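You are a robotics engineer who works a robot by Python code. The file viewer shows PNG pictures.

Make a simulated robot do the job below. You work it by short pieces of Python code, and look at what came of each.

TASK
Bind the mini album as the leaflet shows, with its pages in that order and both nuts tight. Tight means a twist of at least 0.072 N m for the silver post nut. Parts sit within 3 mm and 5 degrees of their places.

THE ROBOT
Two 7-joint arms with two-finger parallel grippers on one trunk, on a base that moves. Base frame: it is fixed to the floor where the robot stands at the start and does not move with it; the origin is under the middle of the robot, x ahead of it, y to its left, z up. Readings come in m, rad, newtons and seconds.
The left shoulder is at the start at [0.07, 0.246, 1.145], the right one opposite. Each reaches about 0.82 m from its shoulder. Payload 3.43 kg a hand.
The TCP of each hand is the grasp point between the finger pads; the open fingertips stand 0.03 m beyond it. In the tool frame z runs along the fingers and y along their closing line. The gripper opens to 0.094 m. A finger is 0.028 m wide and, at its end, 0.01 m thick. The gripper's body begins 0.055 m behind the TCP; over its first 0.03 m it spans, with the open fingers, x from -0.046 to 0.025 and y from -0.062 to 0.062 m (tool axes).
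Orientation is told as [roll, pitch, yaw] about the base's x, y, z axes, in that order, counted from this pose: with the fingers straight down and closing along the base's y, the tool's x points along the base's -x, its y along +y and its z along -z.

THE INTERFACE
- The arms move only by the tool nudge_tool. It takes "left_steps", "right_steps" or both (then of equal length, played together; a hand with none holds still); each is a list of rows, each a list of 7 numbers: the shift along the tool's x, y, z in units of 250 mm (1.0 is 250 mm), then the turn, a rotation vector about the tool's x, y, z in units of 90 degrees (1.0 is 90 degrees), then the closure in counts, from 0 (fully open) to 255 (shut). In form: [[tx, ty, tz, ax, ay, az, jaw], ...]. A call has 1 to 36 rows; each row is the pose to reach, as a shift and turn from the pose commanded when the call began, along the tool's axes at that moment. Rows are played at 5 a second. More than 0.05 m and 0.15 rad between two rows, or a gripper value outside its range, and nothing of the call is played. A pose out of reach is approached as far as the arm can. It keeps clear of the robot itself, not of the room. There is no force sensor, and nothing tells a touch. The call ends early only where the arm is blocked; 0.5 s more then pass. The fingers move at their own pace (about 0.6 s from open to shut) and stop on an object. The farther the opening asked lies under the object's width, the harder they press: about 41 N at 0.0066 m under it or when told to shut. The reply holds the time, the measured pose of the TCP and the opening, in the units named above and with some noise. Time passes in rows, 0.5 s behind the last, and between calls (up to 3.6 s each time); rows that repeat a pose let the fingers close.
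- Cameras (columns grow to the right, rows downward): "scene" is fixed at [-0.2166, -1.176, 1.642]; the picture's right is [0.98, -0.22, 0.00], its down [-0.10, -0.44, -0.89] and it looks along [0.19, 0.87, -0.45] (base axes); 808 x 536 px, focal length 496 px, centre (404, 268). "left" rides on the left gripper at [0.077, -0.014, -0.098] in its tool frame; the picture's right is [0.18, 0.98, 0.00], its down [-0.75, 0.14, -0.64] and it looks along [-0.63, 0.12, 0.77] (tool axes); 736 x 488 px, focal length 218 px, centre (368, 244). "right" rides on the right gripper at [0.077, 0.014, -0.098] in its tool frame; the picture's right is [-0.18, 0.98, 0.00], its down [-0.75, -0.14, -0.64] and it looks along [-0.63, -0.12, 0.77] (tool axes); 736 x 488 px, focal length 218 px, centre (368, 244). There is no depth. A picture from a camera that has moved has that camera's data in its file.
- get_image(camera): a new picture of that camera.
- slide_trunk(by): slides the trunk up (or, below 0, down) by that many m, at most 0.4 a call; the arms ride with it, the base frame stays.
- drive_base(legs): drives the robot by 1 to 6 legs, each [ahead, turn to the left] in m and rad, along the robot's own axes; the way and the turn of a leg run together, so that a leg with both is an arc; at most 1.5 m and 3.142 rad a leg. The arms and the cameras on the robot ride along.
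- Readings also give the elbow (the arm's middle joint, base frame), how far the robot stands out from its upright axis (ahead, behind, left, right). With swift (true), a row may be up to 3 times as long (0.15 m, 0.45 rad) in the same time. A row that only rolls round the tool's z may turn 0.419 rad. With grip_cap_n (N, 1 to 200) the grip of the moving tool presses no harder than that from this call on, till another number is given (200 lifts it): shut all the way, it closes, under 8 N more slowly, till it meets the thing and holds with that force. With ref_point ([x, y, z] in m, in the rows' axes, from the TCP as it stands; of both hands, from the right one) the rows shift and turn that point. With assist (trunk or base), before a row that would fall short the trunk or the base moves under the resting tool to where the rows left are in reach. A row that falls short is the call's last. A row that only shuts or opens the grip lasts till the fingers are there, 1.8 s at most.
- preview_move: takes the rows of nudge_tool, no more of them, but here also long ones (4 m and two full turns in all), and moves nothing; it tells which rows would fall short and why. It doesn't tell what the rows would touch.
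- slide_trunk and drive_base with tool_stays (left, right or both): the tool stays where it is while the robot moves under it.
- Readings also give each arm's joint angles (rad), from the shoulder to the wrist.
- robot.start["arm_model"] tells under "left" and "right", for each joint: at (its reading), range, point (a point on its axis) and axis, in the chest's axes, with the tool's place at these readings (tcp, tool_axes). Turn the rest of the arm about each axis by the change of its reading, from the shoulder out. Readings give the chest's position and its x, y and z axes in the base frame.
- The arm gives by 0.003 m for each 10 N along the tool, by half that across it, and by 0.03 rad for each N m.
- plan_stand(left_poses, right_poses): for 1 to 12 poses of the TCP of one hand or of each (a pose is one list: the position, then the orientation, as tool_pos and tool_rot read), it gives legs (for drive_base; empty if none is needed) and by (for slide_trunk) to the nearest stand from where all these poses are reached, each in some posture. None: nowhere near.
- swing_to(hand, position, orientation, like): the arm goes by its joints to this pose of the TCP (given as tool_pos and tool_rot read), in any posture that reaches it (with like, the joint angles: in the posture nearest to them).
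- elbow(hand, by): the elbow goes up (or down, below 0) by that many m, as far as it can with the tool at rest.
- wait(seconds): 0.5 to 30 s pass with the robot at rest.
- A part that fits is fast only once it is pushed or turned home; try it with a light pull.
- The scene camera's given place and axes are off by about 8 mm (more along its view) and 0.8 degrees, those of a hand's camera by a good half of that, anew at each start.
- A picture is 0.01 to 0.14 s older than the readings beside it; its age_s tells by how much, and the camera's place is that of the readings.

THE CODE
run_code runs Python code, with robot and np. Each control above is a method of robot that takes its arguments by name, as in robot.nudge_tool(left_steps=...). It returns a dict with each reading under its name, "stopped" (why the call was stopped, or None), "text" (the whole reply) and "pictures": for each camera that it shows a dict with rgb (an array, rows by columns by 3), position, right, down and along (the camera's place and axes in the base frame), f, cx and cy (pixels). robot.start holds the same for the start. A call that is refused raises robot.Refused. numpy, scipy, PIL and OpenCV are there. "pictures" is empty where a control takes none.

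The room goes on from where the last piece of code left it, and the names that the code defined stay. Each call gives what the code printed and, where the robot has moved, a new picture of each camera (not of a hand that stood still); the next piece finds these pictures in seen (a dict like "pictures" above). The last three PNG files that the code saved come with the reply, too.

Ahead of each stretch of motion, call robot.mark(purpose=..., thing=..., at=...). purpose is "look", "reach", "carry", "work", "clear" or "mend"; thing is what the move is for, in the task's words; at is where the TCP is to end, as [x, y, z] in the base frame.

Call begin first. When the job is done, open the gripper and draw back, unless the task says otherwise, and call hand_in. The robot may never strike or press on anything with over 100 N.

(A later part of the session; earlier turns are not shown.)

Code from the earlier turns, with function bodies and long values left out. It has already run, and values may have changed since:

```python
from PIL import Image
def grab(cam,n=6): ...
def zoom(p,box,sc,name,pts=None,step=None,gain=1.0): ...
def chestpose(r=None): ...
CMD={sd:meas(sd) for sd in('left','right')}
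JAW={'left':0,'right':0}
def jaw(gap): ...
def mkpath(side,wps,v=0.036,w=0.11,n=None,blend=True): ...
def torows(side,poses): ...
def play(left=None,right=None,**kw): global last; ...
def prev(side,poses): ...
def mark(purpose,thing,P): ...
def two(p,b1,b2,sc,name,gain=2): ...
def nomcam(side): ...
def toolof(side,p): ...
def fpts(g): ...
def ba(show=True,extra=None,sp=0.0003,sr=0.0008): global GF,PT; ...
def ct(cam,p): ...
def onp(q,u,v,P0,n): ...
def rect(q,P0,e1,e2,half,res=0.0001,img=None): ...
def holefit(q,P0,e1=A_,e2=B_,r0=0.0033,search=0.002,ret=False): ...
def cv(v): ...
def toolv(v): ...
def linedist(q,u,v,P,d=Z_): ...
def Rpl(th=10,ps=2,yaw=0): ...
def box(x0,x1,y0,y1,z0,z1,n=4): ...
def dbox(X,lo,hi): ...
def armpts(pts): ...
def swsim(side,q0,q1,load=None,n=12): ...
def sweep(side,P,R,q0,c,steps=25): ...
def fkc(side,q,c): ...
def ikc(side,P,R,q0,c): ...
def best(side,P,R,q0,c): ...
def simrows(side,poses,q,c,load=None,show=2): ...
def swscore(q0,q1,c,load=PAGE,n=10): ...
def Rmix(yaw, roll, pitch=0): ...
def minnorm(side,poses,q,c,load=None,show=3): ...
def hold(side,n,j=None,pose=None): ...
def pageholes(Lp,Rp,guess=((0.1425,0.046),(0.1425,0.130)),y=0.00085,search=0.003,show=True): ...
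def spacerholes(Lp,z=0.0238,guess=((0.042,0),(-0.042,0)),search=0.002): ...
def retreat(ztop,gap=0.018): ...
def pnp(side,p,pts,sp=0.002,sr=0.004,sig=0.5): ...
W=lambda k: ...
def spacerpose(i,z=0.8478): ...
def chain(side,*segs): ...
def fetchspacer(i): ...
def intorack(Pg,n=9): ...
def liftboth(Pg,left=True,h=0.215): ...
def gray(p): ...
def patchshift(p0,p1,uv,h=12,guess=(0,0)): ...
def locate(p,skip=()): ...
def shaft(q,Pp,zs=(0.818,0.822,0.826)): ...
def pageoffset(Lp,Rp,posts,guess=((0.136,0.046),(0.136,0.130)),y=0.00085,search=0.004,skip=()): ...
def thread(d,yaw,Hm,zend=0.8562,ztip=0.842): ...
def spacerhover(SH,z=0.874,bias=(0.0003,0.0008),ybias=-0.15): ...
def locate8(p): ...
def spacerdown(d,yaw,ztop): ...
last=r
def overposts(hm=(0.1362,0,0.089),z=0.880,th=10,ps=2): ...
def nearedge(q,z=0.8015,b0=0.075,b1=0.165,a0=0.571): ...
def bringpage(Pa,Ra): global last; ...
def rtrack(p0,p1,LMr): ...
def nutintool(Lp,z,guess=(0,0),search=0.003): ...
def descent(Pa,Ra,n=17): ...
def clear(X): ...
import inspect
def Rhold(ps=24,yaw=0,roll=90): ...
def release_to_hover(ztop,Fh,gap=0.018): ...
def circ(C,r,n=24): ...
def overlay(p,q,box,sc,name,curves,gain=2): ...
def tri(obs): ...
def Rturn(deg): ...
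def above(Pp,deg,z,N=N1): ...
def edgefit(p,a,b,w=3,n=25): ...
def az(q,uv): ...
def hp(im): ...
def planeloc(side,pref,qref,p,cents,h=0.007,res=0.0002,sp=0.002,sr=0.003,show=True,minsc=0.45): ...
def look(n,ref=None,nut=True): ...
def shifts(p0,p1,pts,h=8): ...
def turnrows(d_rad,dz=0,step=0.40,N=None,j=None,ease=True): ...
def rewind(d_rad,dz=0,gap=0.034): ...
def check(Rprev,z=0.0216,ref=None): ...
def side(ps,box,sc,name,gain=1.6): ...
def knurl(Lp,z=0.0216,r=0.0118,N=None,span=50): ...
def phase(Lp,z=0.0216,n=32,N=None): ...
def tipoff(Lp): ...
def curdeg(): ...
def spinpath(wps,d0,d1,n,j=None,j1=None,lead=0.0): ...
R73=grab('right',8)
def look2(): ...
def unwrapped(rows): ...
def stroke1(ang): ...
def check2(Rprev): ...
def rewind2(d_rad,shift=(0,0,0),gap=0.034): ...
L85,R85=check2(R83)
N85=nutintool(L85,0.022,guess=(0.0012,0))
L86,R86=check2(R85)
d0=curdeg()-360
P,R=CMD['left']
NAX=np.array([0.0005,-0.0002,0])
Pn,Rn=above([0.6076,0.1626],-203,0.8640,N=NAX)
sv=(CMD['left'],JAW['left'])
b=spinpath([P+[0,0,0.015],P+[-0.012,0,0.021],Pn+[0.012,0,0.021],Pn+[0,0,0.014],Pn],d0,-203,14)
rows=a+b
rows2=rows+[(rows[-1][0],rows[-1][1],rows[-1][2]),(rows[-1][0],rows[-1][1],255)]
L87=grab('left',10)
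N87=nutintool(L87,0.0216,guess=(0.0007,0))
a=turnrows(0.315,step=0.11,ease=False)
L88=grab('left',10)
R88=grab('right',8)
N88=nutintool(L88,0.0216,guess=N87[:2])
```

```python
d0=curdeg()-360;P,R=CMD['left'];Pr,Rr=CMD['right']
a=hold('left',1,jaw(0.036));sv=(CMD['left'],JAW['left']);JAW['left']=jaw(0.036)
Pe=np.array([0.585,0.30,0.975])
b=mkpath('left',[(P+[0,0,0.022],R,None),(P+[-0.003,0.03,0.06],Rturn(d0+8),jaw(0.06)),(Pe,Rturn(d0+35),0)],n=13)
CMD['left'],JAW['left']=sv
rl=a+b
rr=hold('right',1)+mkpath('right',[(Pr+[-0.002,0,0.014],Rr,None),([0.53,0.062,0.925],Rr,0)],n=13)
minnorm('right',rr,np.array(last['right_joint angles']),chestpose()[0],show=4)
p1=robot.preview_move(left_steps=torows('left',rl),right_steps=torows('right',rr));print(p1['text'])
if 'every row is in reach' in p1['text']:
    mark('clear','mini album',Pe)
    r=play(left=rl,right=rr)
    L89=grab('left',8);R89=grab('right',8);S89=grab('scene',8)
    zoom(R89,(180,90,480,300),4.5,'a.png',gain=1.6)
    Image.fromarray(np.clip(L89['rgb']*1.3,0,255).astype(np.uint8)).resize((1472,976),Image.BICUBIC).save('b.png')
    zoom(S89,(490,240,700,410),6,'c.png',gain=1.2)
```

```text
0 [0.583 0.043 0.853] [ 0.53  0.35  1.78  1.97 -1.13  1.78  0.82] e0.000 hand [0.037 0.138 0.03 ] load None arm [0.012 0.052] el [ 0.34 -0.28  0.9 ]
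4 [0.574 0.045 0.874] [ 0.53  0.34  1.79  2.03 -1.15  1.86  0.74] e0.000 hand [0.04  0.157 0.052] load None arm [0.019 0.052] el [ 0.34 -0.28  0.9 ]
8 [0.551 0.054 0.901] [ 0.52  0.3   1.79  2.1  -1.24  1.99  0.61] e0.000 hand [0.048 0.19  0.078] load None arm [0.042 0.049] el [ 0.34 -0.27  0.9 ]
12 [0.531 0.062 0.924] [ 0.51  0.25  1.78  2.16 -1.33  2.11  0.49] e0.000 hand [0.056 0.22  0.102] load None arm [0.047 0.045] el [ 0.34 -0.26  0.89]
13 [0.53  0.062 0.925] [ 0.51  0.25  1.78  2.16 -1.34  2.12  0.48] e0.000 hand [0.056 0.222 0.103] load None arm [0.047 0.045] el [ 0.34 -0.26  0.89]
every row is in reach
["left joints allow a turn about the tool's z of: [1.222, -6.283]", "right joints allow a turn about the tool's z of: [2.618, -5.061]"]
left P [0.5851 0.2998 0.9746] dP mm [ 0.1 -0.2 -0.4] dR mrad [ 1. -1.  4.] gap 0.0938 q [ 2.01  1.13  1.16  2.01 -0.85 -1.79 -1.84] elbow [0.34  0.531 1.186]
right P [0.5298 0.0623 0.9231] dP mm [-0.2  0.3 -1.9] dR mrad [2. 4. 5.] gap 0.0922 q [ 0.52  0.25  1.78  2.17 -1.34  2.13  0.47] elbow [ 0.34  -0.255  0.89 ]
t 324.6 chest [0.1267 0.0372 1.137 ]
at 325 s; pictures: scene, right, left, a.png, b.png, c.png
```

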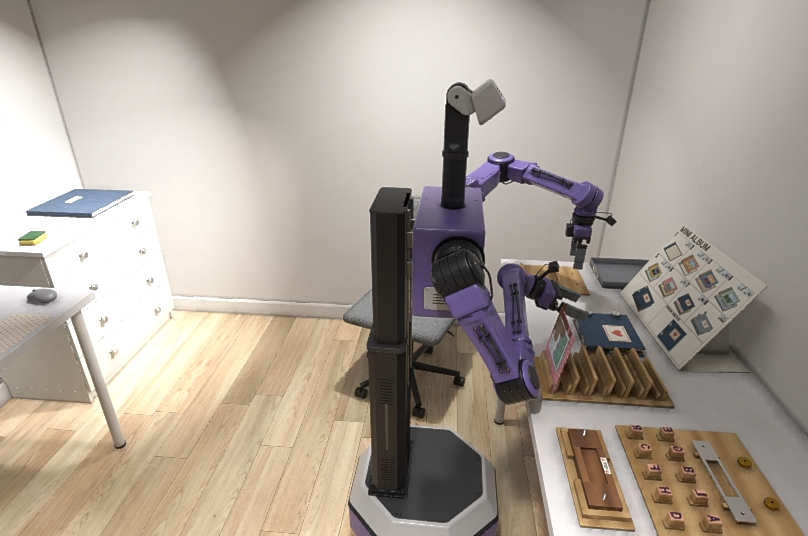

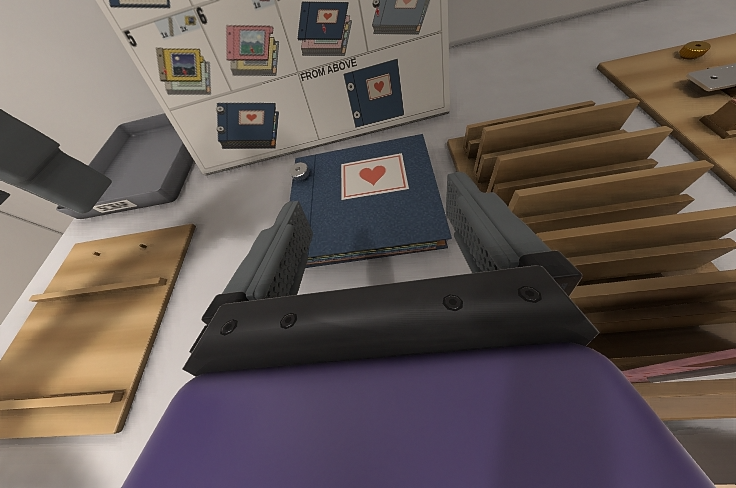

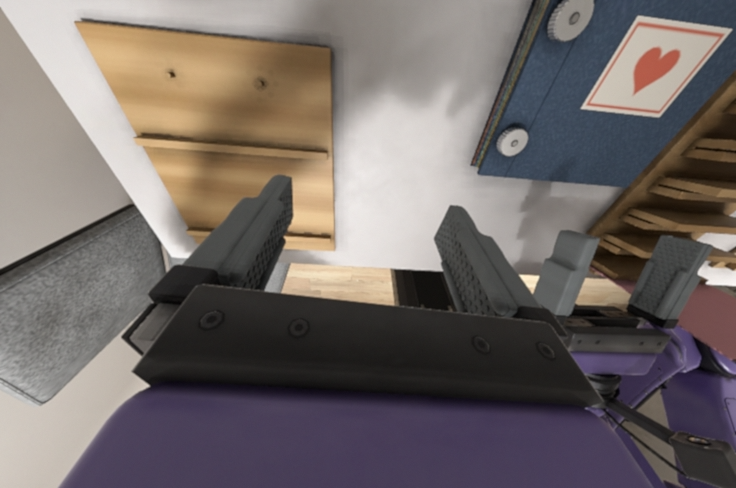

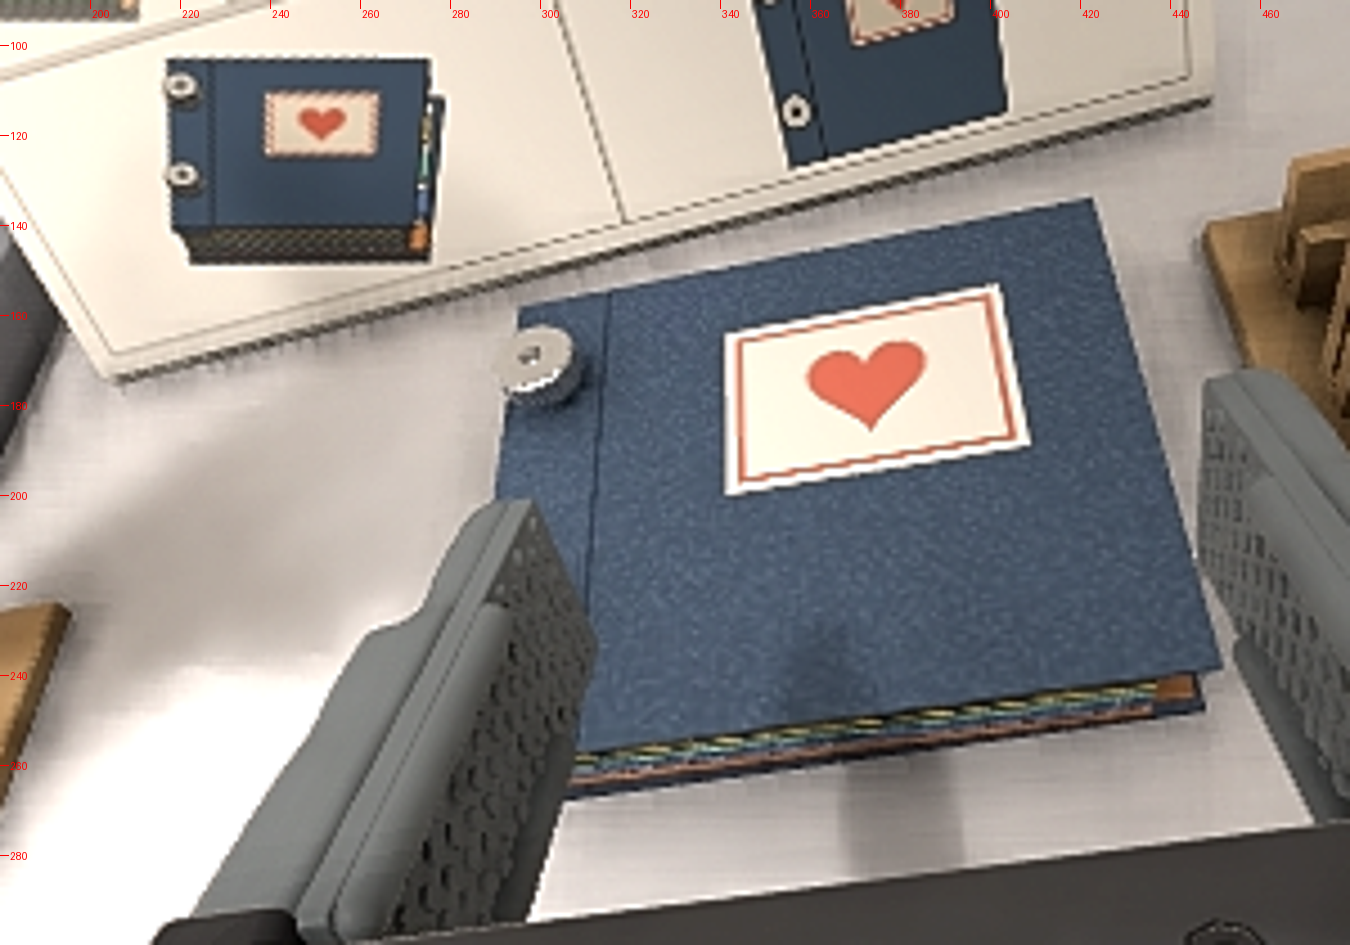

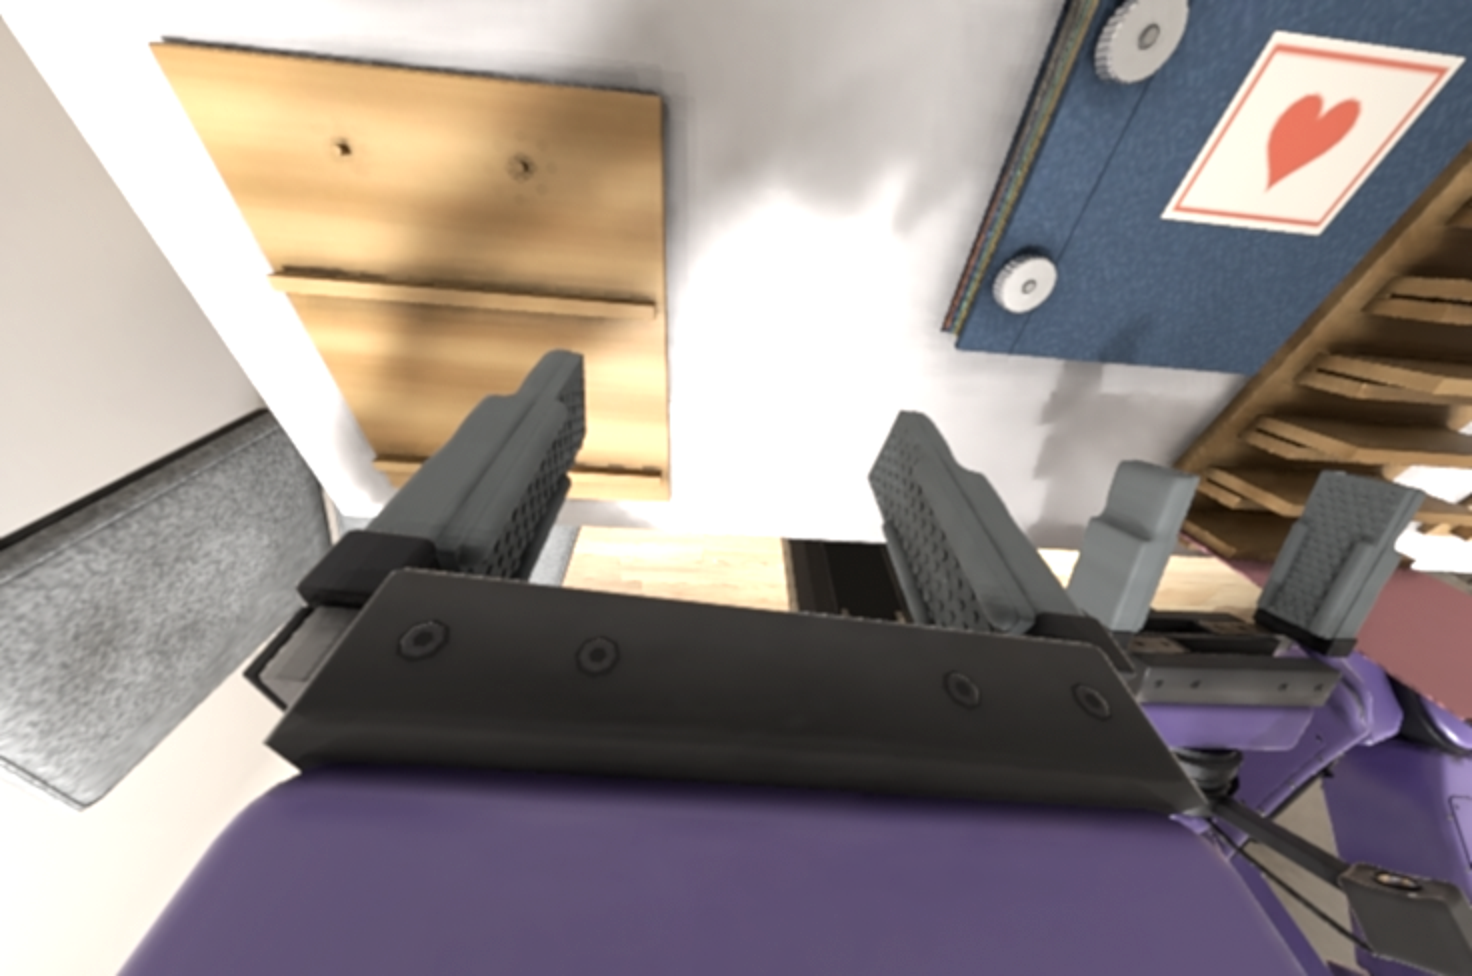

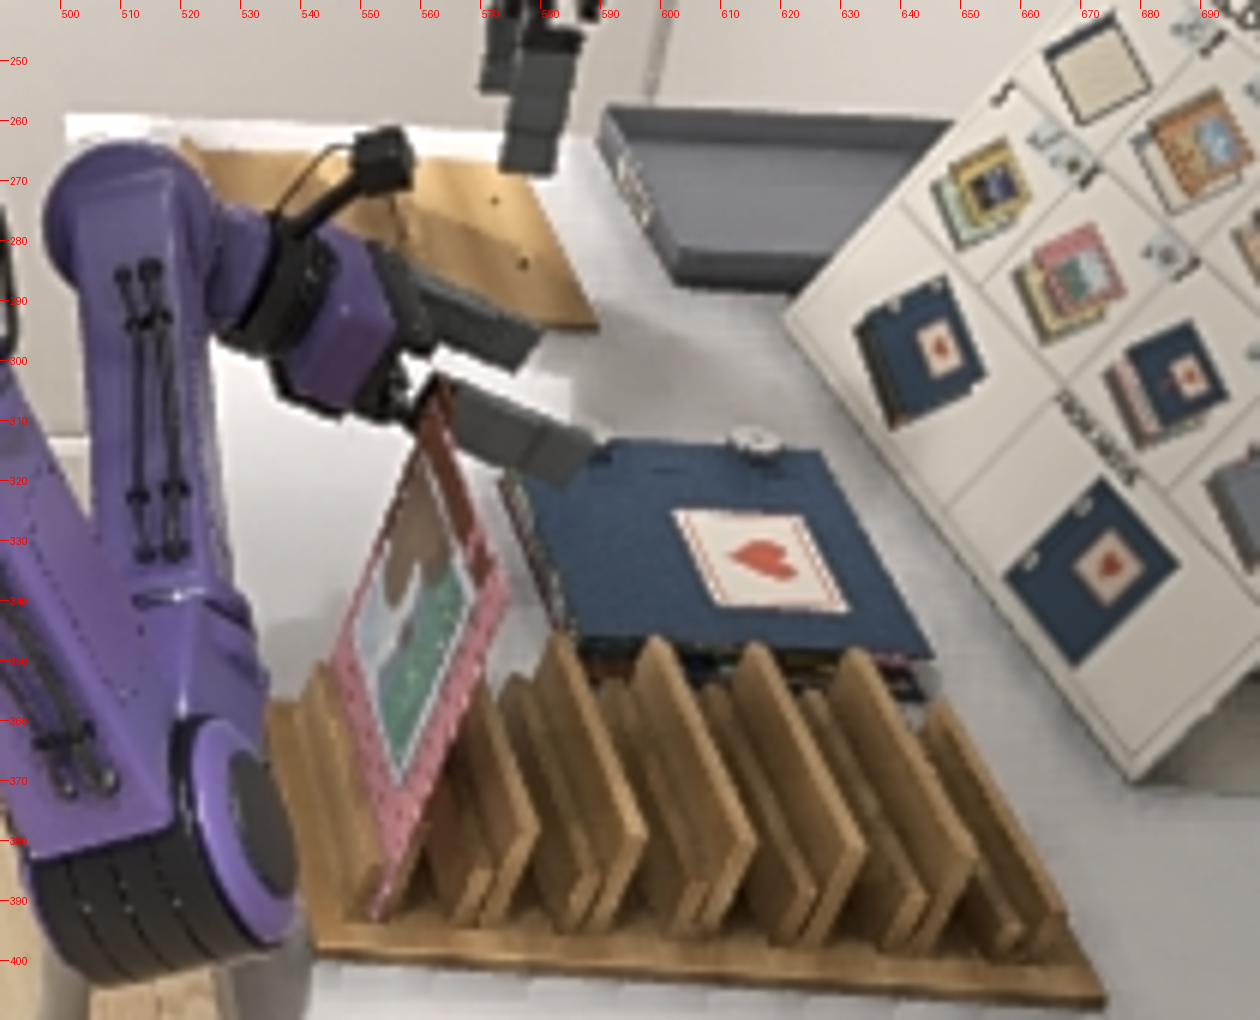

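```python
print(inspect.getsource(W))
import re
for k,v in list(globals().items()):
    if isinstance(v,dict) and 'n1' in v: print(k,{a:np.round(W(a),4).tolist() for a in v if isinstance(a,str)})
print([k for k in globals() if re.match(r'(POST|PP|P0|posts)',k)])
S0=robot.start['pictures']['scene'] if 'scene' in robot.start['pictures'] else None
if S0 is not None:
    side([S0,S89],(565,300,660,375),7.5,'a.png',gain=1.2)
two(L89,(535,0,610,50),(485,115,540,170),10,'b.png',gain=1.2)
```

```text
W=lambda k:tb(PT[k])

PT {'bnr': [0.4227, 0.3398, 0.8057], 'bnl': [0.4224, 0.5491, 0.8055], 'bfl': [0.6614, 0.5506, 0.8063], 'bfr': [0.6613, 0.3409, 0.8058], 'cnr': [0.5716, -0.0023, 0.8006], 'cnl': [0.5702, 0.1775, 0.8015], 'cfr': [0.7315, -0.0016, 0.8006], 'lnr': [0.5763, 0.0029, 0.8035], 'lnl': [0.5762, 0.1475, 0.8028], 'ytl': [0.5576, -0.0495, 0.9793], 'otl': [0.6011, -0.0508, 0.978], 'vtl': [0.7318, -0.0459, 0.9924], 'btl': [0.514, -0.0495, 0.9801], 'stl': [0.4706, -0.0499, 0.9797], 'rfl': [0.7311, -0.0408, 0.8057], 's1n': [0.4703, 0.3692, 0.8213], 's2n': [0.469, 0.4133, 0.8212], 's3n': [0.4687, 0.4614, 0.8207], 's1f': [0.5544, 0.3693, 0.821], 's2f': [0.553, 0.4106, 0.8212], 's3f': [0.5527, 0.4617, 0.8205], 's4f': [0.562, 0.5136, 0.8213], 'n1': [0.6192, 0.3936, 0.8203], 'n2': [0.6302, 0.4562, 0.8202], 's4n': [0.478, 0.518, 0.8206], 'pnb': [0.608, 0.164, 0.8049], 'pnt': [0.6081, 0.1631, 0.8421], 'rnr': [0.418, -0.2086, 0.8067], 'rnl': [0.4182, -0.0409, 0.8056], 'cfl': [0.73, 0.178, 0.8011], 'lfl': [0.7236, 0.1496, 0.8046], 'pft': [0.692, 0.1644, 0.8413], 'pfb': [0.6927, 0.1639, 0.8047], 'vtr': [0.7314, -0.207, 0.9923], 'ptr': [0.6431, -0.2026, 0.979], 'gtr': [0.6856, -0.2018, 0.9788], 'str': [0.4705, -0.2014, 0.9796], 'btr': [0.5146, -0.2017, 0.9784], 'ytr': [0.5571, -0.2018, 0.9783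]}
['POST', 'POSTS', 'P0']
at 325 s; pictures: a.png, b.png
```

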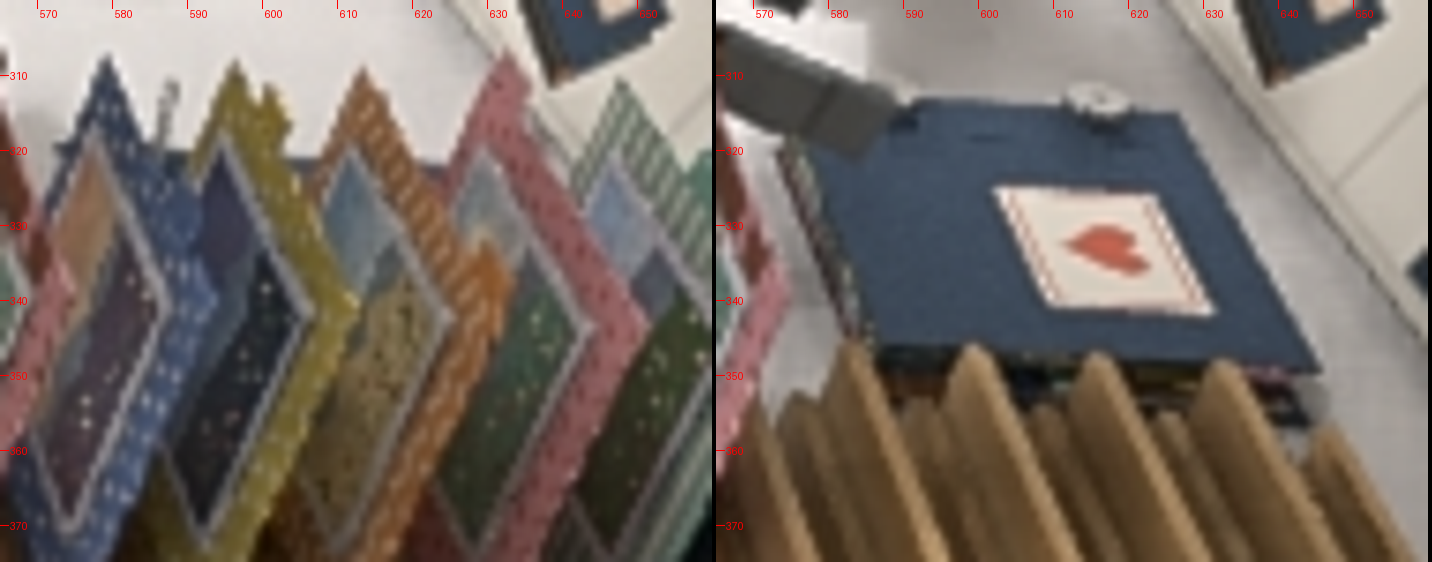

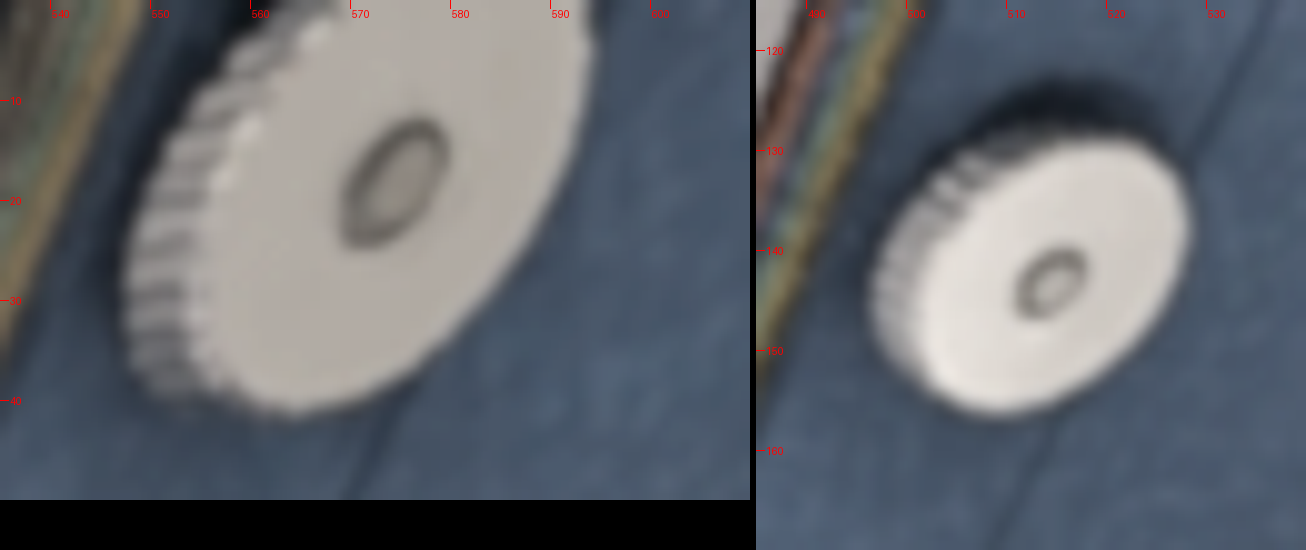

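Request:
hand_in()

```text
Handed in.
```

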